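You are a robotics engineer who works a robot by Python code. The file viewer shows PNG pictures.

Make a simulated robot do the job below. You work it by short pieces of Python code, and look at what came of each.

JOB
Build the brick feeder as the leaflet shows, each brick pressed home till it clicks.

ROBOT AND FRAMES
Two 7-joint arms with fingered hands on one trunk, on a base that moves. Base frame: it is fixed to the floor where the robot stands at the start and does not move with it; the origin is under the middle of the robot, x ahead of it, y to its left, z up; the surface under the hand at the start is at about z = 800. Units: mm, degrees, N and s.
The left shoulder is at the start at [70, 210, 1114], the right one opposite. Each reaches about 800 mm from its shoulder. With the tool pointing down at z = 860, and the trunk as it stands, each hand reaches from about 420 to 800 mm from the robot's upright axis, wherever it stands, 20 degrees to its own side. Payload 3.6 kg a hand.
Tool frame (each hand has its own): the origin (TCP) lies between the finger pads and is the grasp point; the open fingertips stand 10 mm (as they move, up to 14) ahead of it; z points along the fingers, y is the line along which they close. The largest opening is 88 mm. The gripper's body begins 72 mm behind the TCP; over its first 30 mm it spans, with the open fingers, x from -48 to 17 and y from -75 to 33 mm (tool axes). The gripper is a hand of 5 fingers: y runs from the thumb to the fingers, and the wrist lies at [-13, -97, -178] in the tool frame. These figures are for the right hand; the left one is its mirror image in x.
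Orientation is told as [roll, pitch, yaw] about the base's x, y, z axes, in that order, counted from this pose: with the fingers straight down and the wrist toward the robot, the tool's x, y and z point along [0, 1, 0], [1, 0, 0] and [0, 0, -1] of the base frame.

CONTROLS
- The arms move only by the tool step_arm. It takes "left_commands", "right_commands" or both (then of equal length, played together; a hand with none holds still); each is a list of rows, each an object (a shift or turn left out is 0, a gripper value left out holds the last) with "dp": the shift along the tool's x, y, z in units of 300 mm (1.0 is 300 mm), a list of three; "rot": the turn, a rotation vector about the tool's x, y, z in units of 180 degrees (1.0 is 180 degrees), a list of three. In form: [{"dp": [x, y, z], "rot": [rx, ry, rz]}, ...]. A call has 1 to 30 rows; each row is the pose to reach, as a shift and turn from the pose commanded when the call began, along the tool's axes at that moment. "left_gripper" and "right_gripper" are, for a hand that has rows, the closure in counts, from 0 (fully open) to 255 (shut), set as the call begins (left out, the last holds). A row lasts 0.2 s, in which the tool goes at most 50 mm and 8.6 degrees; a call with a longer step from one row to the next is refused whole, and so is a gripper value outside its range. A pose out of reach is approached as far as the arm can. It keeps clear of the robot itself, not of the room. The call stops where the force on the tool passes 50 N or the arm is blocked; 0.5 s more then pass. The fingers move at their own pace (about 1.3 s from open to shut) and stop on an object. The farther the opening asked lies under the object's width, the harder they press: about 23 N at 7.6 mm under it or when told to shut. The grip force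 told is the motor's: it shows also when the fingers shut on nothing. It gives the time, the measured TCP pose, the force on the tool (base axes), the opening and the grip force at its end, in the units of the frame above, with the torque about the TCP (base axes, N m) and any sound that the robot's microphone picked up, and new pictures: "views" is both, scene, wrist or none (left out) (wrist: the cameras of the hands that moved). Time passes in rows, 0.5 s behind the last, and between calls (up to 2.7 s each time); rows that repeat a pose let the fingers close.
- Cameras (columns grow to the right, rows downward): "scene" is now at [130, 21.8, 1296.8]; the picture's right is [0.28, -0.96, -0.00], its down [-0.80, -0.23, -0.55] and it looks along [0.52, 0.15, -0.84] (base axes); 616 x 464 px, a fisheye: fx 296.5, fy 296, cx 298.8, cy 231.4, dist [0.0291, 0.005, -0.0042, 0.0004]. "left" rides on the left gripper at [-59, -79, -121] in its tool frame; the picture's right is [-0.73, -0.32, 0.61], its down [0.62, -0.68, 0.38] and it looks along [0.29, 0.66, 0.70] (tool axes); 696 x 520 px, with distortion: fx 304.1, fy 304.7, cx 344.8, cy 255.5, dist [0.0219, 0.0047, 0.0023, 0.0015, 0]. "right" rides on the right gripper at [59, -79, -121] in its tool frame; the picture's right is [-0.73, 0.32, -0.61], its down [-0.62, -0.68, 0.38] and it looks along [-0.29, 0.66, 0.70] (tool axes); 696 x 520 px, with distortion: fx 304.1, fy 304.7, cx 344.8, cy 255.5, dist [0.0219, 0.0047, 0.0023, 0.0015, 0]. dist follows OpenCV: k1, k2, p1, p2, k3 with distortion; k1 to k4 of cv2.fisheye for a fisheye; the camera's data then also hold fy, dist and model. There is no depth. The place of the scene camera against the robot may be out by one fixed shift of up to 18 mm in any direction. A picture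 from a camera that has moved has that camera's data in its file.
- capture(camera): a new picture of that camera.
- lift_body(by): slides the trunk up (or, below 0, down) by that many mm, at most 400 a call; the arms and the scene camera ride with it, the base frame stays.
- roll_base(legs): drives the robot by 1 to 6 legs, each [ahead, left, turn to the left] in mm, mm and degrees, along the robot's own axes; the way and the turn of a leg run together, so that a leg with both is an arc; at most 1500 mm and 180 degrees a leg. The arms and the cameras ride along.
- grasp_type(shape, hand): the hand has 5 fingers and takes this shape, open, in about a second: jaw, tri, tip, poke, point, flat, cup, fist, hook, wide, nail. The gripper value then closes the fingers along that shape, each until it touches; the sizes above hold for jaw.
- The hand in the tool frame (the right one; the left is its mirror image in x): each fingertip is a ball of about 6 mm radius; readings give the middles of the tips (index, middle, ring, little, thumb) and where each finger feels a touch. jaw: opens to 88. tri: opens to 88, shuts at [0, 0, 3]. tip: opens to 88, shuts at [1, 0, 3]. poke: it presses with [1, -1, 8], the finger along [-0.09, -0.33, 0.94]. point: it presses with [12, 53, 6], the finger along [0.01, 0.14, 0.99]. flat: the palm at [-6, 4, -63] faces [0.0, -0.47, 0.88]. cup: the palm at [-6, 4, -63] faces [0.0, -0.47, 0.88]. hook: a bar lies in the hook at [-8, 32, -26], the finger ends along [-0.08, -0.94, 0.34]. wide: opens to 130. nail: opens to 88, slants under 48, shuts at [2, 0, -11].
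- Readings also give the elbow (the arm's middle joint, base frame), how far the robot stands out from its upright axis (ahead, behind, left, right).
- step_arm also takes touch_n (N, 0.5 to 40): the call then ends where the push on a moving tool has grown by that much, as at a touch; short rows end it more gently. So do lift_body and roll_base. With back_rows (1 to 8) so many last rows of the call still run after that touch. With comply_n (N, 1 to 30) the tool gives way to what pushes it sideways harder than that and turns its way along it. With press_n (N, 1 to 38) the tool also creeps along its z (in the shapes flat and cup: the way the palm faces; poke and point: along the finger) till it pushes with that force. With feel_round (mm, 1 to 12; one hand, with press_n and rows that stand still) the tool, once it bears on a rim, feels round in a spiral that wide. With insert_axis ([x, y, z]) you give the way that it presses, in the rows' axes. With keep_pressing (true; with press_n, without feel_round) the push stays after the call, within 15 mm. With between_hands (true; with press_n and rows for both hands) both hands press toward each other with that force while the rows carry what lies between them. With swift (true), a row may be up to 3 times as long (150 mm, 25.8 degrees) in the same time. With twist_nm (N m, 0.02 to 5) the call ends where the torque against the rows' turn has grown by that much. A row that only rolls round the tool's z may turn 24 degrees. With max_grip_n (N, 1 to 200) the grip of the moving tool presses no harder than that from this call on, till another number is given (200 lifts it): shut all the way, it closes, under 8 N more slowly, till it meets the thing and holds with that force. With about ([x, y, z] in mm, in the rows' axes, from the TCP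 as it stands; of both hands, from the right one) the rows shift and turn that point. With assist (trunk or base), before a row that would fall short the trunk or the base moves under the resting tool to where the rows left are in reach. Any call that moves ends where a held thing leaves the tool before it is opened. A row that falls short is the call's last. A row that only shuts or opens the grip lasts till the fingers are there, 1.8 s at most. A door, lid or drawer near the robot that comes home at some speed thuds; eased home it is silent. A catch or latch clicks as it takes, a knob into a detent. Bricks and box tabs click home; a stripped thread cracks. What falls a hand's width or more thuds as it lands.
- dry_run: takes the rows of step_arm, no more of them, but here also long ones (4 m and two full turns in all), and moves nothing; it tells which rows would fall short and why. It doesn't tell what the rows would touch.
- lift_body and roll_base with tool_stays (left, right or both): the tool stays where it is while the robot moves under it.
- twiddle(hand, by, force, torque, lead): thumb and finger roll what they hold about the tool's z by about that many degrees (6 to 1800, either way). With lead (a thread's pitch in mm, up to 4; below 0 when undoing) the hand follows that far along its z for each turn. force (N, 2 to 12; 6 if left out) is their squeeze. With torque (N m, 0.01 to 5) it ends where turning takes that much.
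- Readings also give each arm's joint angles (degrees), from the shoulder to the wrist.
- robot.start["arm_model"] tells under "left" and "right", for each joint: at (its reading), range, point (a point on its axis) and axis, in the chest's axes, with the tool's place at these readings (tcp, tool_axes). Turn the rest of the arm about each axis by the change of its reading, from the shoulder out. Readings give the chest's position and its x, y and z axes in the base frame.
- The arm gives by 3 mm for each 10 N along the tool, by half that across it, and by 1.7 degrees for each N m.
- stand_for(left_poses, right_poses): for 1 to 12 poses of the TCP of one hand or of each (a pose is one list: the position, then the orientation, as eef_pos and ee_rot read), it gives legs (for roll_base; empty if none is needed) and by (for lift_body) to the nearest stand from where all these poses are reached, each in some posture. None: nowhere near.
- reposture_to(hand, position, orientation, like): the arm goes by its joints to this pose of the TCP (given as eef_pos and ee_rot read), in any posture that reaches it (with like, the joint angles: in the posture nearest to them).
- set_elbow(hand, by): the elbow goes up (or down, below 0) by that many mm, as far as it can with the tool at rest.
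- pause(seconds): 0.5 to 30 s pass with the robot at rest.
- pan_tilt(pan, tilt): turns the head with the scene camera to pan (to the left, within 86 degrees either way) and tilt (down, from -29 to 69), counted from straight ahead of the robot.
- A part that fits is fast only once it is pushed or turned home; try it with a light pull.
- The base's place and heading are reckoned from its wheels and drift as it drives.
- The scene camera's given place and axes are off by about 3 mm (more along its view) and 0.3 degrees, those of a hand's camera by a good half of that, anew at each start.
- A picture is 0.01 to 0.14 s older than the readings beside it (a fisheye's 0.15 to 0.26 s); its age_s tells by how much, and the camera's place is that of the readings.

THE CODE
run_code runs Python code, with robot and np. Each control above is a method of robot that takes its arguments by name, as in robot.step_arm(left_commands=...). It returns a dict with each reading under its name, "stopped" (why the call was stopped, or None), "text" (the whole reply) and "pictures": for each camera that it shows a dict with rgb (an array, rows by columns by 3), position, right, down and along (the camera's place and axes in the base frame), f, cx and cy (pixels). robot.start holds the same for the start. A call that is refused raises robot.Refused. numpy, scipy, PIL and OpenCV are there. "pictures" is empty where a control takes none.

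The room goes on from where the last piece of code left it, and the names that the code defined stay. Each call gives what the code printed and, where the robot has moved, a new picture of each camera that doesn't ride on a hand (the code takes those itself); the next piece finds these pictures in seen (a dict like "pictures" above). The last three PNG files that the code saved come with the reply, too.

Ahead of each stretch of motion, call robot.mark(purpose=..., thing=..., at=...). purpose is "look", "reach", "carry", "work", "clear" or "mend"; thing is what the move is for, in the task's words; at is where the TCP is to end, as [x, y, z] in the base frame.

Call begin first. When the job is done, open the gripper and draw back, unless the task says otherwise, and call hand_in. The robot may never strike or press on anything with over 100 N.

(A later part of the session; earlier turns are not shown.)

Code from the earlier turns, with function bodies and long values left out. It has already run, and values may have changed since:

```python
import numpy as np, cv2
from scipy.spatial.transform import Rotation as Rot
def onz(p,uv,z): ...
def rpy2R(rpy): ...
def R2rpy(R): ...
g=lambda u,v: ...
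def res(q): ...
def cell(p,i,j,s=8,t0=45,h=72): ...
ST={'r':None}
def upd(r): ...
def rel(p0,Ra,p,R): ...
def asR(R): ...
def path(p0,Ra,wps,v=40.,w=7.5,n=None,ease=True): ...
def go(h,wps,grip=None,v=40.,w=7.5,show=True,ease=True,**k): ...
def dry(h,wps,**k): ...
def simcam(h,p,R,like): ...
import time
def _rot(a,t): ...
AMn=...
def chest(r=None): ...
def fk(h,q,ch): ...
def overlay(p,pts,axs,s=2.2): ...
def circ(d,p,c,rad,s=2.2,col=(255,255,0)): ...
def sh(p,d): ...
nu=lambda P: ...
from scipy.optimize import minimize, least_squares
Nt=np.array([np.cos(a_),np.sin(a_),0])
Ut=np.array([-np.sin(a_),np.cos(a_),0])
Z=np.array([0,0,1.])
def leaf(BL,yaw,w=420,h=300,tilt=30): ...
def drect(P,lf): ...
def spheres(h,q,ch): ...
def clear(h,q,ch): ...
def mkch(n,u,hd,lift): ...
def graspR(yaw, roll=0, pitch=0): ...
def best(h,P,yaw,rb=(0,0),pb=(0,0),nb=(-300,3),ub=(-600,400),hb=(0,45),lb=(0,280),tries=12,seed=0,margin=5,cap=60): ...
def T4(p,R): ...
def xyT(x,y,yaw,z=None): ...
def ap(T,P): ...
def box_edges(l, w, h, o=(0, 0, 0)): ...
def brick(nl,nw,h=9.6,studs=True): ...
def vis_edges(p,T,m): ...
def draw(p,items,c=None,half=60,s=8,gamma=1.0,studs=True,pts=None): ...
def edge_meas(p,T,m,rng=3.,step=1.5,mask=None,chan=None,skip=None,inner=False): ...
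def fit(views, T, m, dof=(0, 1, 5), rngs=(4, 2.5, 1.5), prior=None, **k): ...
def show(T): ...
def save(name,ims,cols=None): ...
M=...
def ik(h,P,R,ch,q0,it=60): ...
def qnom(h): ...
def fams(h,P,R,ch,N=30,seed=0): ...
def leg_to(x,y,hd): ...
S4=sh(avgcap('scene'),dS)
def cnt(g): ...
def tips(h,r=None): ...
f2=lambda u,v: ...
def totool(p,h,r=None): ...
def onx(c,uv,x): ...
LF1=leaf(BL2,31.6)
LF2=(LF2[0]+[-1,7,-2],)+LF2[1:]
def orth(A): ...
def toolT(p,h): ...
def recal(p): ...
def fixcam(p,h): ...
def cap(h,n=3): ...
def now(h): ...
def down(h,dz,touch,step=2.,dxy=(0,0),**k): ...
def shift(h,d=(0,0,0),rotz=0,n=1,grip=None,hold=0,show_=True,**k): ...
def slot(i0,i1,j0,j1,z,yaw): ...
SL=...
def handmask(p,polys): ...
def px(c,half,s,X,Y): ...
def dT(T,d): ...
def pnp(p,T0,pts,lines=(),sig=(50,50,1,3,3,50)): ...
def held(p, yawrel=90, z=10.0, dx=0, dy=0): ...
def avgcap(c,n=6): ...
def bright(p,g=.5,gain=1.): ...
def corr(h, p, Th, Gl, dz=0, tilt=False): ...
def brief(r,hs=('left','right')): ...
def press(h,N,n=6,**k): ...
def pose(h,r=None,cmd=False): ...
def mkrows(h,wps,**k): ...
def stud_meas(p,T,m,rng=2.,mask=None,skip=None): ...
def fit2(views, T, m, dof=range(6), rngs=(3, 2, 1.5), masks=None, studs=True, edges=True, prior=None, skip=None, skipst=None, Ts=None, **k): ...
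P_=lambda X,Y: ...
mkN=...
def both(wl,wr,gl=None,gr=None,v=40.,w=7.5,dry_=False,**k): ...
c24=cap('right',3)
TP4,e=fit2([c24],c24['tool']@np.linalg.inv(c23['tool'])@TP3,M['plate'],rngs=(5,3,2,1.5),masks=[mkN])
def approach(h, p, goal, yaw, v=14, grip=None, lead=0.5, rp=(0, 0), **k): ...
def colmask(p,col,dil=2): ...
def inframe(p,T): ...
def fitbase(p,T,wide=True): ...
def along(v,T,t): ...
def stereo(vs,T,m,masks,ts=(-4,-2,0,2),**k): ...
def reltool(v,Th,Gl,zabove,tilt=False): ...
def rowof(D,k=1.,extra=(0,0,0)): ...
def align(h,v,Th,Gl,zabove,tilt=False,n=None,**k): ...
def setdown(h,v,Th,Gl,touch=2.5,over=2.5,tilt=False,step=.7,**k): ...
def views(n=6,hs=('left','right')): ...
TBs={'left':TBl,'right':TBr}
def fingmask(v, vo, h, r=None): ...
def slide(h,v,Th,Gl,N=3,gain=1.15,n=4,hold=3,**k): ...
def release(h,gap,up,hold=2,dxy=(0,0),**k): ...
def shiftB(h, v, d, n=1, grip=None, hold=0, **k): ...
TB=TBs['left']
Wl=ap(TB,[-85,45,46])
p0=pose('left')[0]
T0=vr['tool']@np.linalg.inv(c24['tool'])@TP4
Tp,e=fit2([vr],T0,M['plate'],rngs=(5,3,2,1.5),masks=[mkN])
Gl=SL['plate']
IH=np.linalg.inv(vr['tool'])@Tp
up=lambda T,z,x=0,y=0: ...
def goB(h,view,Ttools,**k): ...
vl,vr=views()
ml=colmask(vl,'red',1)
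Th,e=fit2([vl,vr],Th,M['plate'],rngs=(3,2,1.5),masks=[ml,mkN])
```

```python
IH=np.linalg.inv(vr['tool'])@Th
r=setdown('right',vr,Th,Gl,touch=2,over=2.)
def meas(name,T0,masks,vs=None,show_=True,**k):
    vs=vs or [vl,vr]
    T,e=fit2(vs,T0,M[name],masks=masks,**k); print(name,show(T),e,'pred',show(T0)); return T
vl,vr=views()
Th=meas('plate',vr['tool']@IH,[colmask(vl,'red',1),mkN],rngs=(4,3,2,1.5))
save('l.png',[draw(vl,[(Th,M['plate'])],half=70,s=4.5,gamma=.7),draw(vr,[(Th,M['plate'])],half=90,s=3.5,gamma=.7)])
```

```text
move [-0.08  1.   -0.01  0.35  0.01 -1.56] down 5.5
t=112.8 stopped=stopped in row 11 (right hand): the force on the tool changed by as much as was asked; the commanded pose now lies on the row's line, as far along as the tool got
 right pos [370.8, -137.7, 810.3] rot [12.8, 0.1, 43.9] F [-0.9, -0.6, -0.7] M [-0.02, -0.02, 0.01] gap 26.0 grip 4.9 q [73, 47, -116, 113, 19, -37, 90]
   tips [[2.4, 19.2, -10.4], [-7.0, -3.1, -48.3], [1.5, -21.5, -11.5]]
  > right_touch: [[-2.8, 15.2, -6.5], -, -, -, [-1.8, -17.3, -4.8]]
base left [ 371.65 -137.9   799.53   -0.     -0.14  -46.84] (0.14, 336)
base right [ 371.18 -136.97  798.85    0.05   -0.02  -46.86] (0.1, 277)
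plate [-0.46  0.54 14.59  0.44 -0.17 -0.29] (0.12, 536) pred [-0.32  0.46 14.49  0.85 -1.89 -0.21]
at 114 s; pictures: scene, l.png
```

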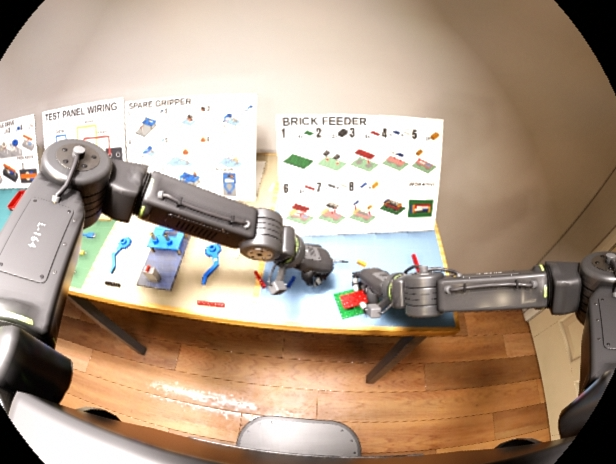

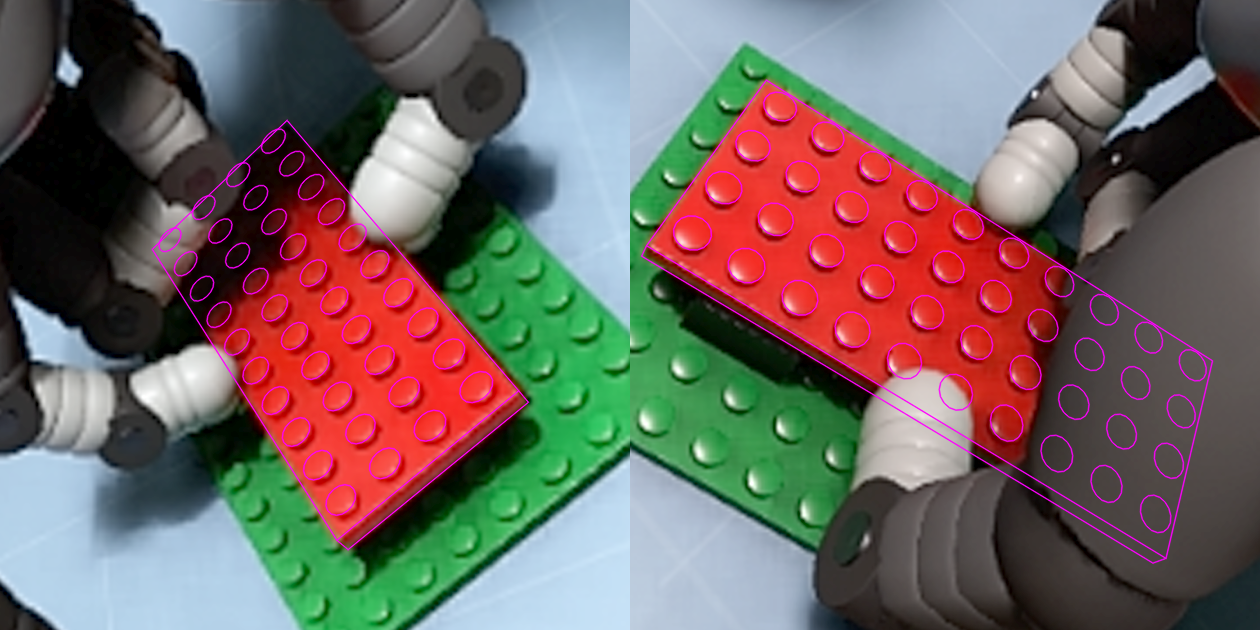

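```python
IH=np.linalg.inv(vr['tool'])@Th
robot.mark(purpose='work',thing='red 4x10 plate',at=[371,-138,810])
def slide(h,v,Th,Gl,N=3,gain=1.15,n=4,hold=3,**k):
    D=reltool(v,Th,Gl,Th[2,3]-Gl[2,3]); print('slide',show(D))
    ax=v['tool'][:3,:3].T@np.array([0,0,-1.])
    rows=[rowof(D,gain*(i+1)/n) for i in range(n)]; rows+=[rows[-1]]*hold
    if ax[2]<.998: k['insert_axis']=ax.tolist()
    r=upd(robot.step_arm(**{h+'_commands':rows},press_n=N,**k)); brief(r,(h,)); return r
r=slide('right',vr,Th,Gl,N=2,gain=1.2)
vl,vr=views()
Th=meas('plate',vr['tool']@IH,[colmask(vl,'red',1),mkN],rngs=(3,2,1.5))
```

```text
slide [-0.43 -0.55 -0.1   0.06  0.   -0.28]
t=116.0 stopped=None
 right pos [370.8, -137.2, 811.2] rot [12.8, 0.0, 44.3] F [0.5, 1.0, 1.7] M [0.03, -0.01, -0.05] gap 25.9 grip 5.5 q [73, 47, -116, 113, 19, -36, 89]
   tips [[2.4, 19.2, -10.4], [-7.0, -3.1, -48.3], [1.5, -21.5, -11.5]]
  > right_mean force: [0.08, 0.17, 1.84]
  > right_touch: [[-2.4, 14.4, -5.8], -, -, -, [-0.7, -17.0, -5.1]]
base left [ 371.92 -138.08  799.59   -0.02   -0.11  -47.  ] (0.13, 337)
base right [ 369.68 -136.88  798.78    0.04   -0.    -47.01] (0.11, 298)
plate [ 0.    0.04 14.23 -0.2  -0.09 -0.01] (0.13, 534) pred [ 0.02 -0.19 13.94  0.37 -0.17  0.26]
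at 117 s; pictures: scene
```

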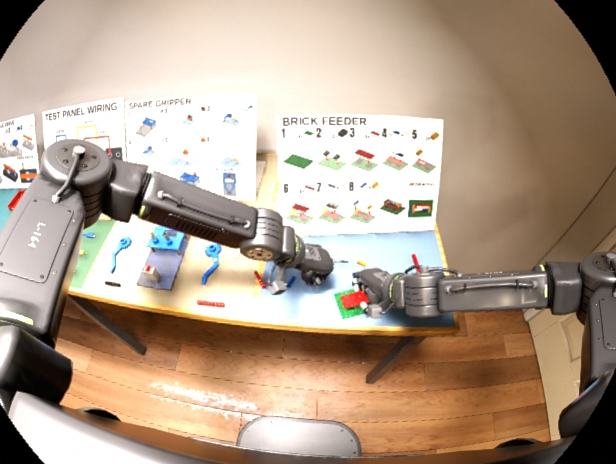

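```python
robot.mark(purpose='clear',thing='red 4x10 plate',at=ap(TB,[108,0,52]).tolist())
r=release('right',42,14)
wr=[(ap(TB,[40,0,45]),[6,0,43.2]),(ap(TB,[112,0,52]),[0,0,43.2])]
wl=[(ap(TB,[-60,25,44]),[0,0,-46.7]),(ap(TB,[0,-3,34]),[0,0,-46.7])]
robot.mark(purpose='work',thing='red 4x10 plate',at=ap(TB,[0,-3,27]).tolist())
r=both(wl,wr,v=25)
vl,vr=views()
Th=meas('plate',Th,[colmask(vl,'red',1),colmask(vr,'red',1)],rngs=(3,2,1.5)); print('tool',show(vl['tool']))
```

```text
t=119.3 stopped=None
 right pos [370.6, -137.5, 824.7] rot [12.8, 0.0, 44.5] F [0.5, 0.4, -0.8] M [0.01, -0.01, 0.01] gap 41.6 grip 0.0 q [75, 48, -116, 115, 21, -38, 88]
   tips [[1.3, 27.1, -11.3], [-6.9, -3.4, -39.3], [0.7, -28.6, -10.3]]
t=122.1 stopped=None
 left pos [369.0, -140.7, 833.8] rot [-0.1, 0.1, -46.8] F [-0.2, -0.2, -0.5] M [0.01, 0.0, -0.02] gap 0.3 grip 4.9 q [81, 11, -117, 92, 59, -28, 30]
   tips [[-2.3, 1.5, 2.9], [7.5, -3.0, -40.3], [1.7, -6.1, 3.4]]
 right pos [449.2, -218.7, 853.4] rot [-0.2, -0.2, 43.0] F [-1.2, -0.7, 0.2] M [-0.01, 0.0, -0.03] gap 41.6 grip 0.1 q [87, 57, -123, 115, 29, -39, 73]
   tips [[1.3, 27.1, -11.3], [-6.9, -3.4, -39.3], [0.7, -28.6, -10.3]]
base left [ 371.79 -138.18  799.26   -0.05   -0.15  -46.76] (0.11, 443)
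base right [ 370.7  -137.24  798.8    -0.03    0.03  -46.74] (0.12, 314)
plate [ 0.01  0.12 14.12 -0.89  0.    0.13] (0.23, 551) pred [ 0.    0.04 14.23 -0.2  -0.09 -0.01]
tool [   0.77   -3.19   34.07 -179.63   -0.15   89.93]
at 123 s; pictures: scene
```

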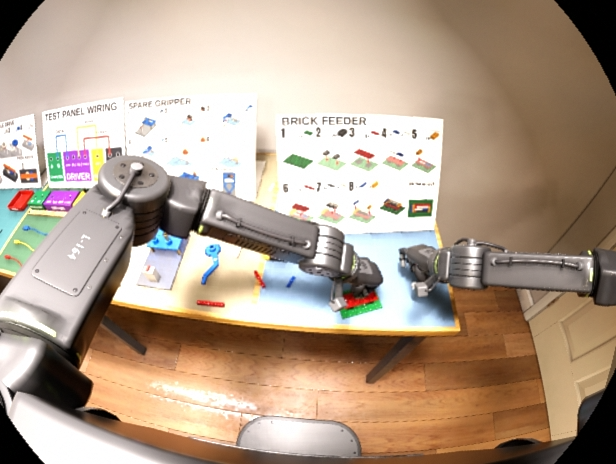

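```python
r=shiftB('left',vl,(0.5,-0.5,-4))
r=press('left',36,12)
vl,vr=views()
Th=meas('plate',Th,[colmask(vl,'red',1),colmask(vr,'red',1)],rngs=(3,2,1.5)); print('tool',show(vl['tool']))
save('l.png',[draw(vl,[(Th,M['plate'])],half=90,s=3.5,gamma=.7),draw(vr,[(Th,M['plate'])],half=120,s=2.625,gamma=.7)])
```

```text
t=125.2 stopped=None
 left pos [368.6, -142.1, 830.3] rot [-0.1, 0.1, -46.8] F [-0.4, -0.4, 0.7] M [0.0, -0.03, 0.02] gap 0.3 grip 5.5 q [81, 11, -117, 92, 59, -27, 30]
   tips [[-2.1, 3.5, 3.9], [6.9, -2.5, -45.6], [1.7, -4.1, 2.8]]
t=127.8 stopped=None
 left pos [369.2, -141.9, 827.9] rot [0.4, -0.1, -46.6] F [-5.0, 2.1, 35.6] M [0.27, 0.12, 0.05] gap 0.3 grip 5.2 q [80, 11, -117, 90, 58, -27, 30]
   tips [[-1.2, 2.2, 3.3], [7.2, -4.1, -39.4], [3.9, -3.7, 2.7]]
  > left_mean force: [-3.23, 0.9, 28.61]
  > left_touch: [-, -, -, -, [3.2, -6.9, 8.9]]
base left [ 371.79 -138.16  800.     -0.06   -0.16  -46.67] (0.1, 435)
base right [ 370.93 -136.01  799.32   -0.      0.02  -46.82] (0.13, 297)
plate [ 0.03  0.03 13.15 -3.57  0.05  0.05] (0.2, 513) pred [ 0.01  0.12 14.12 -0.89  0.    0.13]
tool [   2.09   -5.7    26.78 -179.88   -0.52   89.97]
at 128 s; pictures: scene, l.png
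```

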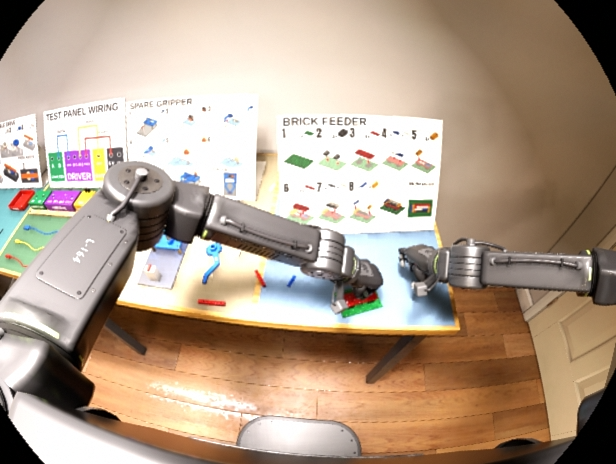

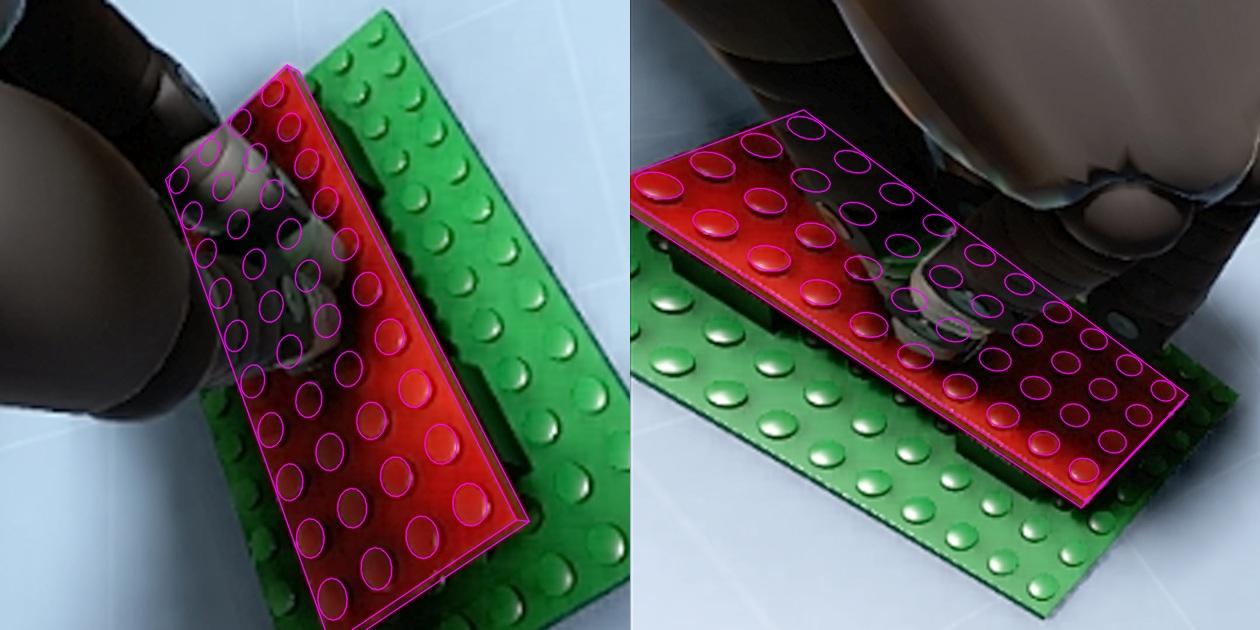

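```python
def hop(h,v,dx,dy,upz=4.,**k):
    # from a press: come off, shift in the base plate's frame, end just over the surface
    F=abs(ST['r'][h+'_wrist_force'][2]); off=.36*F if F>3 else 0; Rt=v['tool'][:3,:3].T
    n=max(1,int(np.ceil(np.hypot(dx,dy)/12)))
    pts=[(0,0,off*.7),(0,0,off+upz)]+[(dx*(i+1)/n,dy*(i+1)/n,off+upz) for i in range(n)]
    r=upd(robot.step_arm(**{h+'_commands':[{'dp':[float(x) for x in Rt@np.array(p)/300]} for p in pts]},**k)); brief(r,(h,)); return r
r=hop('left',vl,0,-5.5,3)
r=press('left',36,12)
vl,vr=views()
Th=meas('plate',Th,[colmask(vl,'red',1),colmask(vr,'red',1)],rngs=(3,2,1.5)); print('tool',show(vl['tool']))
```

```text
t=128.9 stopped=None
 left pos [365.1, -146.2, 828.0] rot [0.1, 0.1, -46.9] F [0.8, -1.1, 0.4] M [0.04, 0.0, -0.04] gap 0.3 grip 2.9 q [79, 12, -116, 93, 56, -29, 31]
   tips [[-2.6, 3.3, 3.5], [7.1, -3.3, -44.0], [2.6, -5.1, 3.0]]
t=131.6 stopped=None
 left pos [364.8, -146.5, 826.5] rot [0.4, -0.1, -46.5] F [-1.4, 3.0, 37.0] M [0.31, 0.12, 0.13] gap 0.3 grip 4.8 q [79, 11, -116, 92, 56, -28, 31]
   tips [[-6.0, 1.9, 2.9], [6.9, -1.7, -47.7], [2.6, -5.1, 3.0]]
  > left_mean force: [-1.58, 2.51, 30.23]
  > left_touch: [[-6.5, 4.2, 8.9], -, -, -, [3.4, -7.8, 8.6]]
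base left [ 368.16 -141.06  800.93   -0.04   -0.17  -48.97] (0.12, 434)
base right [ 366.3  -138.29  799.26   -0.03    0.05  -49.  ] (0.11, 277)
plate [ 0.07  0.06 12.93 -2.43  0.06  0.01] (0.2, 464) pred [ 0.03  0.03 13.15 -3.57  0.05  0.05]
tool [   2.96   -5.28   26.55 -179.86   -0.53   92.37]
at 132 s; pictures: scene
```

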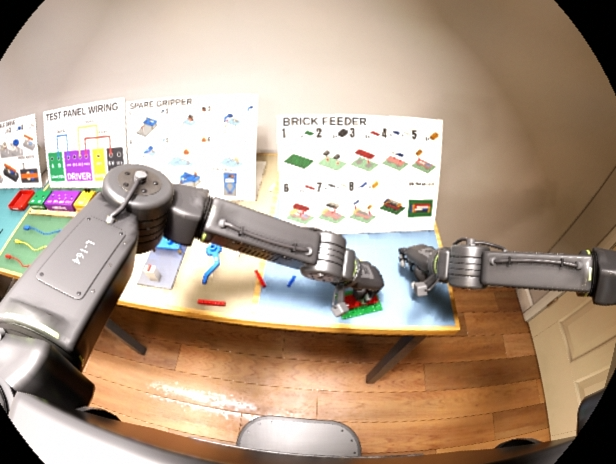

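```python
def pose(h,r=None,cmd=False):
    r=r or ST['r']; p=np.array(r[h+'_eef_pos'],float); R=rpy2R(r[h+'_ee_rot'])
    if cmd:
        F=np.array(r[h+'_wrist_force'],float)
        if np.linalg.norm(F)>3: p=p-R@((R.T@F)*[.15,.15,.44])
    return p,R
def hop(h,v,dx,dy,upz=6.,**k):
    F=abs(ST['r'][h+'_wrist_force'][2]); off=.44*F if F>3 else 0; Rt=v['tool'][:3,:3].T
    n=max(1,int(np.ceil(np.hypot(dx,dy)/12)))
    pts=[(0,0,off*.8),(0,0,off+upz),(0,0,off+upz+1)]+[(dx*(i+1)/n,dy*(i+1)/n,off+upz) for i in range(n)]
    r=upd(robot.step_arm(**{h+'_commands':[{'dp':[float(x) for x in Rt@np.array(p)/300]} for p in pts]},**k)); brief(r,(h,)); return r
robot.mark(purpose='work',thing='red 4x10 plate',at=ap(TBs['left'],[1,-10,27]).tolist())
r=hop('left',vl,-1.5,-4.5,5)
vl,vr=views(3); print('tool',show(vl['tool']))
r=press('left',36,12)
vl,vr=views()
Th=meas('plate',Th,[colmask(vl,'red',1),colmask(vr,'red',1)],rngs=(3,2,1.5)); print('tool',show(vl['tool']))
```

```text
t=132.9 stopped=None
 left pos [359.5, -147.7, 832.6] rot [0.0, 0.0, -46.9] F [1.0, 0.2, 1.0] M [-0.03, 0.01, -0.02] gap 0.3 grip 4.7 q [79, 12, -115, 94, 55, -30, 32]
   tips [[-2.4, -0.6, 1.4], [6.1, -2.7, -43.0], [5.2, -2.8, 1.7]]
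base left [ 368.14 -139.3   801.09    0.01    0.01  -53.6 ] (0.54, 191)
base right [ 366.29 -144.59  795.36   -0.01   -0.01  -55.45] (0.46, 143)
tool [   0.92  -10.88   33.52 -179.95   -0.04   96.76]
t=138.7 stopped=None
 left pos [359.2, -147.7, 827.6] rot [0.6, -0.1, -46.8] F [-5.3, 0.8, 36.9] M [0.32, 0.07, 0.07] gap 0.3 grip 5.1 q [78, 12, -115, 93, 55, -30, 31]
   tips [[-2.1, 0.9, 3.1], [6.8, -2.3, -39.4], [5.3, -3.6, 2.9]]
  > left_mean force: [-3.3, 1.58, 27.42]
  > left_touch: [[-2.1, 2.9, 6.2], -, -, -, [6.1, -6.9, 9.4]]
  > heard: click
base left [ 368.89 -145.45  799.74   -0.04   -0.21  -64.42] (0.15, 410)
base right [ 368.47 -143.29  798.81   -0.04   -0.06  -64.65] (0.12, 307)
plate [ 0.06  0.15 12.66 -0.46 -0.5  -0.16] (0.18, 430) pred [ 0.07  0.06 12.93 -2.43  0.06  0.01]
tool [  -1.28  -10.29   27.23 -179.95   -0.53  107.71]
at 139 s; pictures: scene
```

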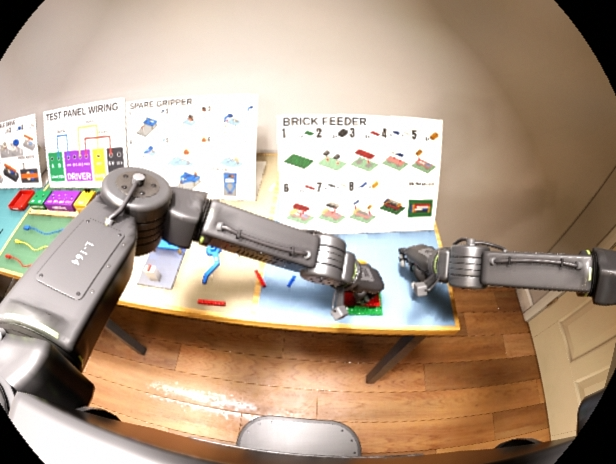

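```python
TB=TBs['left']
robot.mark(purpose='clear',thing='red 4x10 plate',at=ap(TB,[-70,40,70]).tolist())
r=shiftB('left',vl,(0,0,14),n=1)
p0=pose('left')[0]
r=shiftB('left',vl,(0,0,14),n=3,grip=cnt(8))
Wl=ap(TB,[-85,30,60])
r=go('left',[(Wl,[0,0,-46.7])],v=25)
vl,vr=views()
Th=meas('plate',SL['plate'],[colmask(vl,'red',1),colmask(vr,'red',1)],rngs=(3,2,1.5))
save('l.png',[draw(vl,[(SL['plate'],M['plate'])],half=70,s=4.5,gamma=.7),draw(vr,[(SL['plate'],M['plate'])],half=120,s=2.625,gamma=.7)])
```

```text
t=139.4 stopped=None
 left pos [360.0, -146.9, 827.3] rot [0.0, 0.2, -46.8] F [0.7, -0.3, 1.9] M [0.02, 0.0, 0.02] gap 0.3 grip 5.0 q [78, 12, -115, 94, 55, -30, 32]
   tips [[-2.3, 1.9, 2.7], [6.8, -2.3, -39.4], [3.9, -4.1, 3.1]]
t=140.6 stopped=None
 left pos [360.1, -147.8, 839.8] rot [0.0, 0.1, -46.8] F [-0.9, -0.8, -0.7] M [0.0, 0.03, 0.04] gap 5.5 grip 0.1 q [80, 13, -114, 95, 56, -31, 31]
   tips [[-1.1, 8.9, 3.1], [6.8, -2.3, -39.4], [-0.2, -10.3, 3.3]]
t=142.2 stopped=None
 left pos [359.2, -55.8, 860.8] rot [0.0, 0.0, -46.8] F [-0.7, 0.2, 0.6] M [0.0, -0.01, 0.01] gap 5.5 grip 0.1 q [88, 24, -120, 99, 72, -23, 15]
   tips [[-1.0, 9.3, 3.0], [6.8, -2.3, -39.4], [-0.2, -10.3, 3.3]]
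base left [ 369.93 -144.31  801.02    0.04   -0.11  -64.45] (0.1, 492)
base right [ 368.17 -143.19  799.37   -0.03    0.07  -64.59] (0.1, 393)
plate [ 0.02  0.07 12.8   0.07 -0.22 -0.04] (0.13, 774) pred [ 0.   0.  12.8  0.   0.   0. ]
at 142 s; pictures: scene, l.png
```

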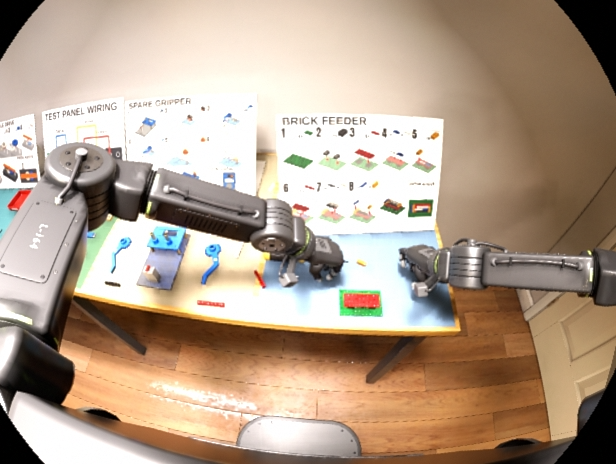

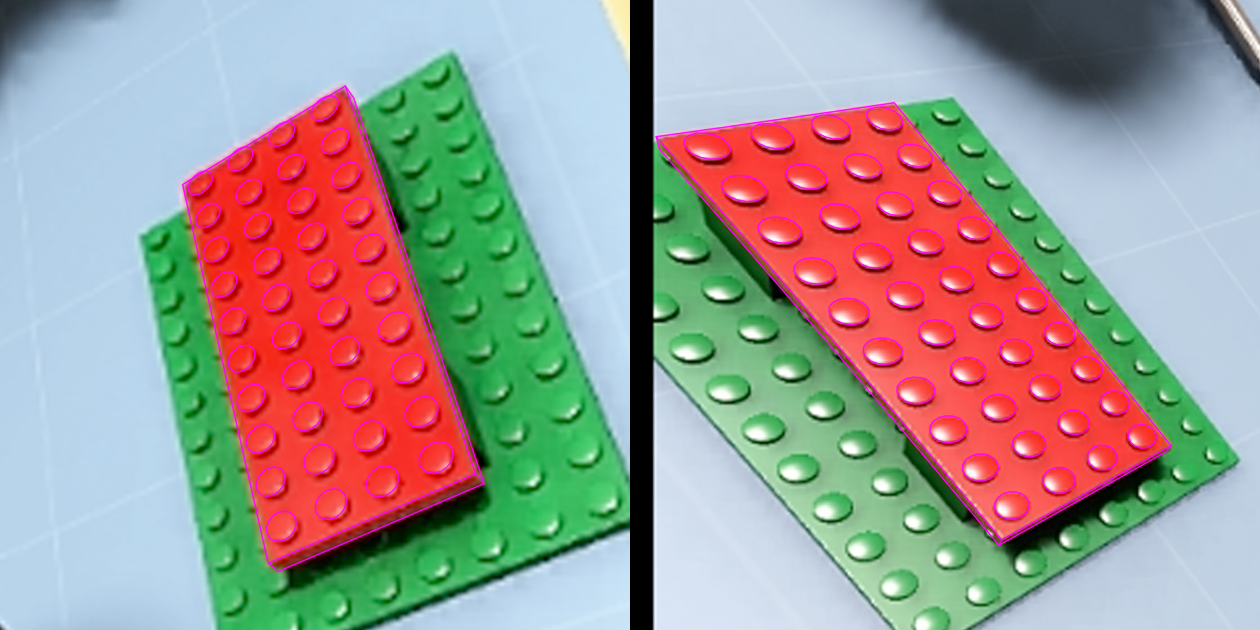

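```python
print('leg foot',nu(onz(S4,[(371,377),(378,378)],0)),'leg top',nu(onz(S4,[(420,319),(443,320)],700)))
for z in(300,400,450): print(z,'base',[(np.round((P-np.r_[-76.6,-228.5,0])@np.array([[.915,-.404],[.404,.915],[0,0]]))).tolist() for P in onz(S4,[(245,417),(300,414),(357,425),(367,450),(232,440),(90,409),(520,440)],z)])
src12 = r'''
HS=np.array([[-13,-64,-134,37],[-13,-50,-113,36],[-13,-32,-92,33],[-2,-12,-78,22],[-28,-12,-78,22],[4,14,-62,15],[-14,14,-62,17],[-34,10,-64,16],
   [3,33,-26,9],[3,26,-44,11],[-12,22,-34,11],[-24,18,-38,11],[-36,14,-44,11],[-9,4,-28,9],[-22,0,-34,9],[-32,-2,-40,9],
   [3,-42,-62,20],[2,-38,-35,12],[1,-27,-12,9],[2,23,-8,8],
   [59,-79,-121,20],[64,-90,-133,25],[35,-75,-130,14]],float)
def clear(h,q,ch,tab=14):
    C,rad,t,R,pts=spheres(h,q,ch)
    zt=C[:,2]-800-rad+tab; zt[18:20]+=20
    return np.concatenate([drect(C,LF1)-rad,drect(C,LF2)-rad,822-C@Nt-rad,zt]),t,R
'''
open('h12.py','w').write(src12); exec(src12)
far={'slope':([729,197,811],15),'orange':([753,143,811],6),'tile':([601,229,800],11.6)}
t0=time.time()
for name,(P,ax) in far.items():
    for rb in ((0,0),(-30,30)):
        o=best('right',np.array(P,float),ax+90,rb=rb,pb=(0,0),nb=(250,460),ub=(-900,-730),hb=(80,125),tries=4,cap=45,margin=8)
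        print(name,rb,o[0].round() if o else None,round(time.time()-t0))
```

```text
leg foot [[ 273. -454.]
 [ 270. -485.]] leg top [[ 250. -416.]
 [ 249. -473.]]
300 base [[198.0, 182.0], [228.0, 11.0], [201.0, -170.0], [120.0, -204.0], [117.0, 212.0], [86.0, 747.0], [91.0, -771.0]]
400 base [[192.0, 164.0], [220.0, 11.0], [196.0, -152.0], [123.0, -183.0], [119.0, 191.0], [92.0, 673.0], [97.0, -693.0]]
450 base [[190.0, 155.0], [216.0, 10.0], [193.0, -143.0], [124.0, -172.0], [121.0, 181.0], [95.0, 635.0], [99.0, -654.0]]
slope (0, 0) [  49.   33. -102.   28.   67.  -10.   46.  427. -741.  123.  258.    0.    0.   21.] 8
slope (-30, 30) [  44.   27.  -84.   28.   24.  -26.   66.  449. -731.  124.  278.  -14.    0.   37.] 17
orange (0, 0) [  44.   14.  -53.   10.   37.  -15.   29.  416. -758.  113.  277.    0.    0.   22.] 23
orange (-30, 30) [  45.   35.  -94.   36.   27.  -29.   83.  422. -772.  125.  280.  -10.    0.   31.] 36
tile (0, 0) [  63.   15.  -70.   40.   37.  -49.   47.  460. -732.  113.   70.    0.    0.   -1.] 39
tile (-30, 30) [  48.   11.  -19.   55. -153.   58. -155.  460. -730.  111.    0.   22.    0.   28.] 43
at 142 s; pictures: none, as the robot has not moved
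```

```python
names=['hand%d'%i for i in range(len(HS))]+['wr1','wr2','elbow']+['fore%d'%i for i in range(9)]+['up%d'%i for i in range(5)]
def worst(h,q,ch,n=3):
    c=clear(h,q,ch)[0]; N=len(names); o=np.argsort(c)[:n]
    return ' '.join('%s/%s:%d'%(names[i%N],['LF1','LF2','wall','table'][i//N],c[i]) for i in o)
def solve(h,P,R,chf,q0,lb=(0,280),margin=8,cap=45,l0=None,w=0.002):
    m=AMn[h]; bn=[(a+margin,b-margin) for a,b in m['rng']]+[lb,(-100,cap)]; sc=np.array([20]*7+[60,20.])
    lo,hi=np.array(bn,float).T; q0=np.array(q0,float)
    ev=lambda x:clear(h,(x*sc)[:7],chf((x*sc)[7]))
    def eq(x):
        c,t,Rt=ev(x); return np.r_[(t-P)/50,Rot.from_matrix(R.T@Rt).as_rotvec()*4]
    def iq(x):
        c=ev(x)[0]; return (c[:3*len(names)]-x[8]*20)/30
    x0=np.r_[q0,np.mean(lb) if l0 is None else l0,0]/sc
    s=minimize(lambda x:-x[8]+w*np.sum((x[:7]-q0/20)**2),x0,method='SLSQP',bounds=list(zip(lo/sc,hi/sc)),constraints=[{'type':'eq','fun':eq},{'type':'ineq','fun':iq}],options={'maxiter':100})
    x=s.x*sc; return x[:7],x[7],(x[8] if np.abs(eq(s.x)).max()<1e-2 else -99)
q0=[50,20,-80,35,35,-30,50]
for n,u,hd in [(440,-735,113),(460,-735,113),(450,-735,120),(430,-735,120)]:
    print(n,u,hd)
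    for name,yaw,roll in [('tile',101.6,22),('tile',108,14),('slope',105,0),('slope',105,-10),('orange',96,0),('orange',96,-10)]:
        q,lf,c=solve('right',np.array(far[name][0],float),graspR(yaw,roll),lambda l:mkch(n,u,hd,l),q0)
        print('  ',name,yaw,roll,q.round(),round(lf),round(c),worst('right',q,mkch(n,u,hd,lf),5))
```

```text
440 -735 113
   tile 101.6 22 [  81.   18. -139.   40.  142.  -11.   19.] 72 27 elbow/wall:26 elbow/LF1:26 hand13/table:27 hand14/table:28 hand11/table:29
   tile 108 14 [  86.   18. -139.   43.  126.  -16.   26.] 49 27 elbow/wall:26 elbow/LF1:26 hand5/LF2:28 hand21/LF1:28 up2/LF1:29
   slope 105 0 [  55.   20. -107.   23.   77.  -14.   35.] 234 19 wr1/wall:19 fore0/wall:20 fore1/wall:21 hand7/wall:22 fore2/wall:23
   slope 105 -10 [ 50.  19. -80.  25.  34. -27.  46.] 233 33 hand12/wall:33 elbow/wall:33 hand7/wall:34 fore0/wall:35 fore1/wall:38
   orange 96 0 [ 28.  18. -29.  40.   7. -29.  39.] 280 22 hand7/wall:21 elbow/wall:21 hand12/wall:23 hand4/wall:27 fore0/wall:30
   orange 96 -10 [ 33.  18. -45.  37.  -1. -36.  54.] 280 27 elbow/wall:27 fore2/LF1:27 fore3/LF1:27 fore1/LF1:28 fore4/LF1:30
460 -735 113
   tile 101.6 22 [  78.   14. -139.   35.  143.  -11.   19.] 91 26 elbow/wall:26 elbow/LF1:26 hand13/table:27 hand14/table:28 hand11/table:29
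   tile 108 14 [  82.   14. -139.   38.  128.  -15.   26.] 72 27 elbow/wall:27 elbow/LF1:27 hand5/LF2:28 hand21/LF1:28 hand13/table:29
   slope 105 0 [  55.   16. -110.   20.   78.  -14.   37.] 242 20 wr1/wall:19 fore0/wall:19 fore1/wall:21 hand7/wall:22 fore2/wall:22
   slope 105 -10 [ 50.  15. -80.  22.  33. -26.  47.] 240 33 elbow/wall:33 hand12/wall:33 hand7/wall:34 fore0/wall:35 fore1/wall:38
   orange 96 0 [ 26.  14. -19.  42.  -0. -31.  35.] 280 22 hand7/wall:21 elbow/wall:21 hand12/wall:23 hand4/wall:27 fore0/LF1:31
   orange 96 -10 [ 30.  14. -34.  38.  -9. -38.  50.] 280 25 elbow/wall:25 fore1/LF1:25 fore2/LF1:25 fore0/LF1:26 fore3/LF1:27
450 -735 120
   tile 101.6 22 [  71.   23. -135.   35.  156.   -7.    3.] 137 35 hand13/table:27 hand14/table:28 hand11/table:29 hand10/table:30 hand15/table:30
   tile 108 14 [  67.   26. -110.   34.   99.  -17.   29.] 133 29 elbow/LF1:28 elbow/wall:28 hand5/LF2:28 hand21/LF1:28 hand13/table:29
   slope 105 0 [  55.   23. -135.   23.   89.   -5.   54.] 265 23 hand7/wall:22 wr1/wall:22 hand12/wall:25 hand4/wall:25 fore0/wall:31
   slope 105 -10 [ 46.  24. -80.  25.  30. -24.  55.] 264 33 hand12/wall:33 elbow/wall:33 hand7/wall:34 fore0/wall:35 fore1/wall:38
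   orange 96 0 [ 16.  19.  -8.  54.   2. -36.  32.] 273 22 hand7/wall:21 elbow/wall:22 hand12/wall:23 hand4/wall:27 fore0/LF1:28
   orange 96 -10 [  61.   27. -139.   49.   32.  -31.  116.] 280 12 elbow/wall:11 up4/wall:24 hand12/wall:31 fore0/wall:31 hand7/wall:32
430 -735 120
   tile 101.6 22 [  75.   27. -136.   39.  156.   -7.    2.] 121 36 hand13/table:27 hand14/table:28 hand11/table:29 hand10/table:30 hand15/table:30
   tile 108 14 [  70.   30. -113.   39.  101.  -17.   29.] 118 29 elbow/wall:28 elbow/LF1:28 hand5/LF2:28 hand21/LF1:28 hand13/table:29
   slope 105 0 [  58.   26. -137.   26.   89.   -3.   54.] 256 23 hand7/wall:22 wr1/wall:22 hand12/wall:25 hand4/wall:25 hand1/wall:32
   slope 105 -10 [ 46.  28. -80.  29.  32. -24.  53.] 255 33 hand12/wall:33 elbow/wall:33 hand7/wall:34 fore0/wall:35 fore1/wall:38
   orange 96 0 [  61.   32. -139.   49.   15.  -20.  136.] 280 5 elbow/wall:5 fore0/wall:16 up4/wall:18 fore1/wall:20 hand7/wall:21
   orange 96 -10 [  61.   29. -139.   48.   31.  -28.  116.] 280 23 elbow/wall:23 hand12/wall:31 hand7/wall:32 fore5/LF1:33 fore6/LF1:34
at 142 s; pictures: none, as the robot has not moved
```

```python
STN=(435,-740,119)
chF=lambda l:mkch(*STN,l)
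Pc=655*Nt-235*Ut+Z*1150
qc,lf,c=solve('right',Pc,graspR(110,0),chF,[60,15,-70,75,60,-50,30],lb=(280,280),cap=60); print(qc.round(),c,worst('right',qc,chF(280),4))
r=ST['r']; X,Y,H=r['robot x, y, heading']; n0,u0=nu([X,Y,0])[0]; print(n0,u0,H,r['chest position'],r['trunk travel left (down, up)'])
WP=[(n0,u0,H),(-120,-640,50),(130,-860,90),STN]
def arcleg(A,B):
    a=A[0]*Nt+A[1]*Ut; b=B[0]*Nt+B[1]*Ut; th=np.radians(B[2]-A[2]); c,s=np.cos(np.radians(A[2])),np.sin(np.radians(A[2]))
    d=np.array([[c,s],[-s,c]])@(b-a)[:2]
    if abs(th)>1e-3: d=np.linalg.solve(np.array([[np.sin(th),-(1-np.cos(th))],[1-np.cos(th),np.sin(th)]])/th,d)
    return [float(d[0]),float(d[1]),float(B[2]-A[2])]
def onleg(A,leg,k):
    th=np.radians(leg[2])*k; d=np.array(leg[:2])*k
    if abs(th)>1e-4: d=np.array([[np.sin(th),-(1-np.cos(th))],[1-np.cos(th),np.sin(th)]])/th@d
    c,s=np.cos(np.radians(A[2])),np.sin(np.radians(A[2])); P=A[0]*Nt+A[1]*Ut+np.r_[np.array([[c,-s],[s,c]])@d,0]
    return P@Nt,P@Ut,A[2]+leg[2]*k
def checkdrive(WP,qr,ql,lift):
    legs=[arcleg(WP[i],WP[i+1]) for i in range(len(WP)-1)]; print(np.round(legs))
    for A,leg in zip(WP,legs):
        for k in(.25,.5,.75,1):
            n,u,hd=onleg(A,leg,k); ch=mkch(n,u,hd,lift)
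            dt=np.hypot(max(0,211-n),max(0,-512-u)); Lg=ch[1].T@(265*Nt-485*Ut-ch[0])
            print(' n%d u%d hd%d table %d leg(x%d,y%d) | R %s | L %s'%(n,u,hd,dt,Lg[0],Lg[1],worst('right',qr,ch,1),worst('left',ql,ch,1)))
    return legs
legs=checkdrive(WP,qc,r['left_joint angles'],280)
```

```text
[ 54.  55. -65. 131.  28. -73.  78.] -99 elbow/wall:-99 up4/wall:-86 up3/wall:-50 up2/wall:-13
-160.0 -180.0 23.8 [-72.6, -226.3, 1214.4] [-751.0, 189.0]
[[ -72. -460.   26.]
 [  10. -340.   40.]
 [ 166. -287.   29.]]
 n-169 u-295 hd30 table 380 leg(x407,y-243) | R hand19/LF1:305 | L hand12/LF1:258
 n-166 u-412 hd36 table 377 leg(x401,y-174) | R hand19/LF1:305 | L hand12/LF1:269
 n-149 u-527 hd43 table 361 leg(x403,y-105) | R hand19/LF1:300 | L hand8/table:274
 n-120 u-640 hd50 table 354 leg(x413,y-36) | R hand19/LF1:290 | L hand8/table:274
 n-72 u-710 hd60 table 346 leg(x405,y-23) | R hand19/LF1:269 | L hand12/LF1:272
 n-14 u-772 hd70 table 344 leg(x400,y-8) | R hand12/LF1:252 | L hand19/LF1:264
 n53 u-822 hd80 table 347 leg(x397,y6) | R elbow/wall:198 | L hand19/LF1:256
 n130 u-860 hd90 table 357 leg(x397,y22) | R elbow/wall:121 | L hand8/LF1:249
 n211 u-844 hd97 table 332 leg(x360,y46) | R elbow/wall:49 | L hand8/LF1:220
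 n290 u-819 hd104 table 307 leg(x327,y74) | R elbow/wall:-11 | L hand8/LF1:196
 n365 u-784 hd111 table 272 leg(x297,y106) | R elbow/wall:-62 | L hand8/LF1:176
 n435 u-740 hd119 table 228 leg(x271,y142) | R elbow/wall:-99 | L hand8/LF1:161
at 142 s; pictures: none, as the robot has not moved
```

```python
qt,lt,c=solve('right',np.array([601,229,798.]),graspR(108,14),chF,[70,30,-113,39,101,-17,29],w=0.01); print('tile',qt.round(),lt,worst('right',qt,chF(lt),4))
for n_,u_,z_,pit in[(680,-120,1130,0),(680,-90,1130,15),(670,-110,1130,20)]:
    Pc=n_*Nt+u_*Ut+Z*z_
    qc,lf,c=solve('right',Pc,graspR(110,14,pit),chF,qt,lb=(280,280),cap=60); print(qc.round(),round(c),worst('right',qc,chF(280),4),nu(fk('right',qc,chF(280))[0][[3,5]]),fk('right',qc,chF(280))[0][[3,5],2])
```

```text
tile [  77.   27. -127.   40.  114.  -15.   27.] 95.04382945144019 hand13/table:27 hand8/table:28 elbow/wall:29 elbow/LF1:29
[ 111.   55. -139.   94.   69.  -25.   69.] -100 elbow/wall:-101 up4/wall:-88 fore0/wall:-55 up3/wall:-51 [[ 856. -440.]
 [ 730. -220.]] [1445.15 1299.58]
[ 107.   42. -139.   69.  124.  -36.   22.] -49 elbow/wall:-48 up4/wall:-35 fore0/wall:-22 fore1/wall:-15 [[ 803. -396.]
 [ 737. -141.]] [1444.29 1318.01]
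[ 108.   42. -139.   71.  125.  -41.   22.] -48 elbow/wall:-48 up4/wall:-35 fore0/wall:-19 fore1/wall:-11 [[ 802. -397.]
 [ 729. -143.]] [1447.94 1321.3 ]
at 142 s; pictures: none, as the robot has not moved
```

```python
qt,lt,c=solve('right',np.array([601,229,798.]),graspR(108,14),chF,[70,30,-113,39,101,-17,29],lb=(100,100),w=0.01); print('tile',qt.round(),lt,worst('right',qt,chF(lt),4))
for dj in(0,5,10,15,20,25,30):
    q=qt+np.array([dj,0,0,0,0,0,0]); pts,axs,t,R=fk('right',q,chF(100))
    print(dj,nu(t)[0],t[2].round(),R2rpy(R).round(),worst('right',q,chF(100),3))
qc=qt+np.array([29,0,0,0,0,0,0])
WP=[(n0,u0,H),(-140,-640,50),(130,-890,90),STN]
legs=checkdrive(WP,qc,r['left_joint angles'],100)
q0=np.array(r['right_joint angles'])
for k in np.linspace(0,1,9):
    c,t,R=clear('right',q0+k*(qc-q0),chest()); print(nu(t)[0],t[2].round(),R2rpy(R).round(),worst('right',q0+k*(qc-q0),chest(),1))
```

```text
tile [  77.   25. -132.   39.  124.  -13.   22.] 100.0 elbow/LF1:27 hand13/table:27 hand8/table:28 hand5/LF2:29
0 [643. -24.] 798.0 [ 14.  -0. 108.] elbow/LF1:27 hand13/table:27 hand8/table:28
5 [639.  10.] 854.0 [ 15.  -5. 108.] hand5/LF2:-9 hand9/LF2:0 hand3/LF2:2
10 [636.  39.] 913.0 [ 16. -10. 108.] hand4/LF2:-19 hand21/LF1:-17 hand6/LF2:-10
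15 [634.  62.] 973.0 [ 17. -15. 108.] hand20/LF1:-1 hand21/LF1:1 hand12/LF2:1
20 [632.  80.] 1036.0 [ 18. -20. 107.] hand12/LF2:34 hand7/LF2:35 hand4/LF2:35
25 [630.  93.] 1100.0 [ 19. -25. 107.] elbow/wall:37 up4/wall:50 fore0/wall:52
30 [629. 100.] 1165.0 [ 20. -29. 106.] elbow/wall:36 up4/wall:49 fore0/wall:52
[[ -92. -455.   26.]
 [   1. -376.   40.]
 [ 196. -282.   29.]]
 n-174 u-295 hd30 table 385 leg(x411,y-244) | R hand18/LF1:79 | L hand8/table:94
 n-176 u-411 hd36 table 387 leg(x410,y-177) | R hand18/LF1:79 | L hand8/table:94
 n-164 u-526 hd43 table 376 leg(x417,y-111) | R hand18/LF1:86 | L hand8/table:94
 n-140 u-640 hd50 table 373 leg(x431,y-45) | R hand8/wall:81 | L hand8/table:94
 n-90 u-719 hd60 table 365 leg(x424,y-26) | R hand12/wall:62 | L hand8/table:94
 n-27 u-788 hd70 table 365 leg(x421,y-6) | R hand12/wall:50 | L hand8/table:94
 n47 u-846 hd80 table 372 leg(x421,y13) | R hand12/wall:51 | L hand8/table:94
 n130 u-890 hd90 table 386 leg(x425,y33) | R hand7/wall:63 | L hand8/table:94
 n212 u-867 hd97 table 355 leg(x382,y53) | R hand7/wall:60 | L hand8/table:94
 n292 u-834 hd104 table 322 leg(x341,y78) | R wr1/wall:63 | L hand8/table:94
 n366 u-791 hd111 table 279 leg(x304,y108) | R elbow/wall:59 | L hand8/LF1:85
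 n435 u-740 hd119 table 228 leg(x271,y142) | R elbow/wall:36 | L hand8/LF1:71
[ 324. -377.] 854.0 [-0. -0. 43.] hand8/table:84
[ 360. -395.] 851.0 [-0.  3. 40.] hand8/table:79
[ 400. -408.] 858.0 [ 1.  4. 36.] hand8/table:86
[ 444. -419.] 877.0 [ 2.  3. 33.] hand8/LF1:60
[ 491. -427.] 906.0 [ 4. -0. 29.] hand8/LF1:38
[ 540. -433.] 948.0 [ 7. -5. 25.] hand19/LF1:20
[ 587. -439.] 1003.0 [ 10. -12.  21.] hand19/LF1:11
[ 629. -444.] 1070.0 [ 15. -19.  17.] hand19/LF1:15
[ 663. -450.] 1150.0 [ 20. -28.  11.] hand18/LF1:77
at 142 s; pictures: none, as the robot has not moved
```

```python
def info(q,ch):
    pts=fk('right',q,ch)[0]; return 'sh %s el %s wr %s'%tuple(np.r_[nu(pts[i])[0],pts[i][2].round()].astype(int).tolist() for i in(1,3,5))
for STN in [(440,-735,119),(440,-735,128),(440,-735,137),(410,-740,128)]:
    chF=lambda l:mkch(*STN,l); Lg=chF(0)[1].T@(275*Nt-485*Ut-chF(0)[0]); print(STN,'leg',Lg[:2].round())
    for name,P,yaw,roll,qs in [('tile',[601,229,798],106,14,qt),('tile',[601,229,798],106,14,[45,25,-50,30,30,-25,40]),('slope',far['slope'][0],105,-6,[46,24,-80,25,30,-24,55]),('orange',far['orange'][0],96,-6,[28,18,-29,40,7,-29,39])]:
        q,lf,c=solve('right',np.array(P,float),graspR(yaw,roll),chF,qs,w=0.003)
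        print('  ',name,q.round(),round(lf),worst('right',q,chF(lf),6).replace('/table','/T'),info(q,chF(lf)))
```

```text
(440, -735, 119) leg [266. 138.]
   tile [  74.   22. -134.   35.  124.  -11.   25.] 124 hand21/LF1:27 elbow/LF1:27 hand13/T:27 hand8/T:28 hand5/LF2:29 fore2/LF1:30 sh [642, -646, 1239] el [710, -363, 1139] wr [686, -127, 968]
   tile [  70.   27. -113.   37.   94.  -17.   37.] 119 elbow/wall:27 elbow/LF1:27 hand21/LF1:27 hand13/T:27 hand8/T:28 hand5/LF2:29 sh [642, -646, 1233] el [727, -371, 1123] wr [686, -127, 968]
   slope [ 46.  25. -79.  25.  39. -20.  47.] 258 hand7/wall:29 fore0/wall:29 hand12/wall:30 elbow/wall:31 fore1/wall:32 hand4/wall:34 sh [642, -646, 1373] el [723, -423, 1177] wr [729, -199, 989]
   orange [ 21.  21. -20.  48.  -3. -36.  42.] 280 elbow/wall:25 fore0/LF1:25 fore1/LF1:26 hand12/wall:28 hand7/wall:28 fore2/LF1:29 sh [642, -646, 1395] el [728, -508, 1134] wr [715, -253, 989]
(440, -735, 128) leg [284.  95.]
   tile [  65.   32. -128.   34.  128.   -6.   19.] 175 hand21/LF1:27 fore3/LF1:27 hand13/T:27 fore2/LF1:28 hand8/T:28 hand5/LF2:29 sh [625, -616, 1290] el [701, -347, 1160] wr [686, -127, 968]
   tile [ 52.  37. -79.  38.  71. -20.  36.] 166 hand21/LF1:27 elbow/LF1:27 elbow/wall:27 hand13/T:27 hand8/T:28 hand5/LF2:29 sh [625, -616, 1281] el [727, -371, 1123] wr [686, -127, 968]
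   slope [ 31.  32. -44.  32.  22. -22.  40.] 280 hand7/wall:29 elbow/wall:29 hand12/wall:30 fore0/wall:31 fore1/wall:33 hand4/wall:34 sh [625, -616, 1395] el [724, -426, 1173] wr [729, -199, 989]
   orange [  9.  25.  -6.  58.  -2. -38.  40.] 280 elbow/wall:24 fore0/LF1:24 fore1/LF1:27 hand12/wall:28 hand7/wall:28 elbow/LF1:29 sh [625, -616, 1395] el [729, -513, 1124] wr [715, -253, 989]
(440, -735, 137) leg [295.  49.]
   tile [  54.   43. -111.   35.  117.   -4.   20.] 208 hand21/LF1:27 hand13/T:27 fore3/LF1:28 hand8/T:28 fore2/LF1:29 hand5/LF2:30 sh [604, -588, 1323] el [698, -337, 1171] wr [686, -127, 968]
   tile [ 38.  46. -61.  43.  63. -18.  37.] 191 elbow/wall:27 hand21/LF1:27 hand13/T:27 hand8/T:28 hand5/LF2:29 hand14/T:30 sh [604, -588, 1306] el [727, -366, 1132] wr [686, -127, 968]
   slope [  51.   46. -127.   44.   11.  -16.  129.] 280 hand7/wall:29 elbow/wall:29 hand12/wall:30 hand4/wall:34 fore0/wall:34 fore1/wall:36 sh [604, -588, 1395] el [724, -351, 1239] wr [729, -199, 989]
   orange [ -7.  23.  18.  83.   2. -53.  28.] 208 hand12/wall:28 elbow/wall:28 elbow/LF1:28 hand7/wall:28 hand4/wall:35 fore0/LF1:37 sh [604, -588, 1323] el [726, -541, 1044] wr [715, -253, 989]
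(410, -740, 128) leg [281.  64.]
   tile [  72.   39. -130.   43.  125.   -7.   21.] 140 hand21/LF1:27 hand13/T:27 fore3/LF1:28 fore2/LF1:28 hand8/T:28 hand5/LF2:29 sh [595, -621, 1255] el [702, -348, 1158] wr [686, -127, 968]
   tile [ 59.  44. -93.  45.  80. -19.  37.] 133 elbow/wall:27 elbow/LF1:27 hand21/LF1:27 hand13/T:27 hand8/T:28 hand5/LF2:29 sh [595, -621, 1248] el [727, -371, 1123] wr [686, -127, 968]
   slope [ 39.  38. -74.  30.  41. -16.  49.] 268 hand7/wall:29 hand12/wall:30 hand4/wall:34 fore0/wall:37 hand15/wall:37 fore1/wall:38 sh [595, -621, 1383] el [712, -414, 1187] wr [729, -199, 989]
   orange [ 11.  32. -16.  54.   5. -35.  45.] 280 hand12/wall:28 elbow/wall:28 hand7/wall:28 fore0/LF1:28 fore1/LF1:28 fore2/LF1:30 sh [595, -621, 1395] el [726, -503, 1142] wr [715, -253, 989]
at 142 s; pictures: none, as the robot has not moved
```

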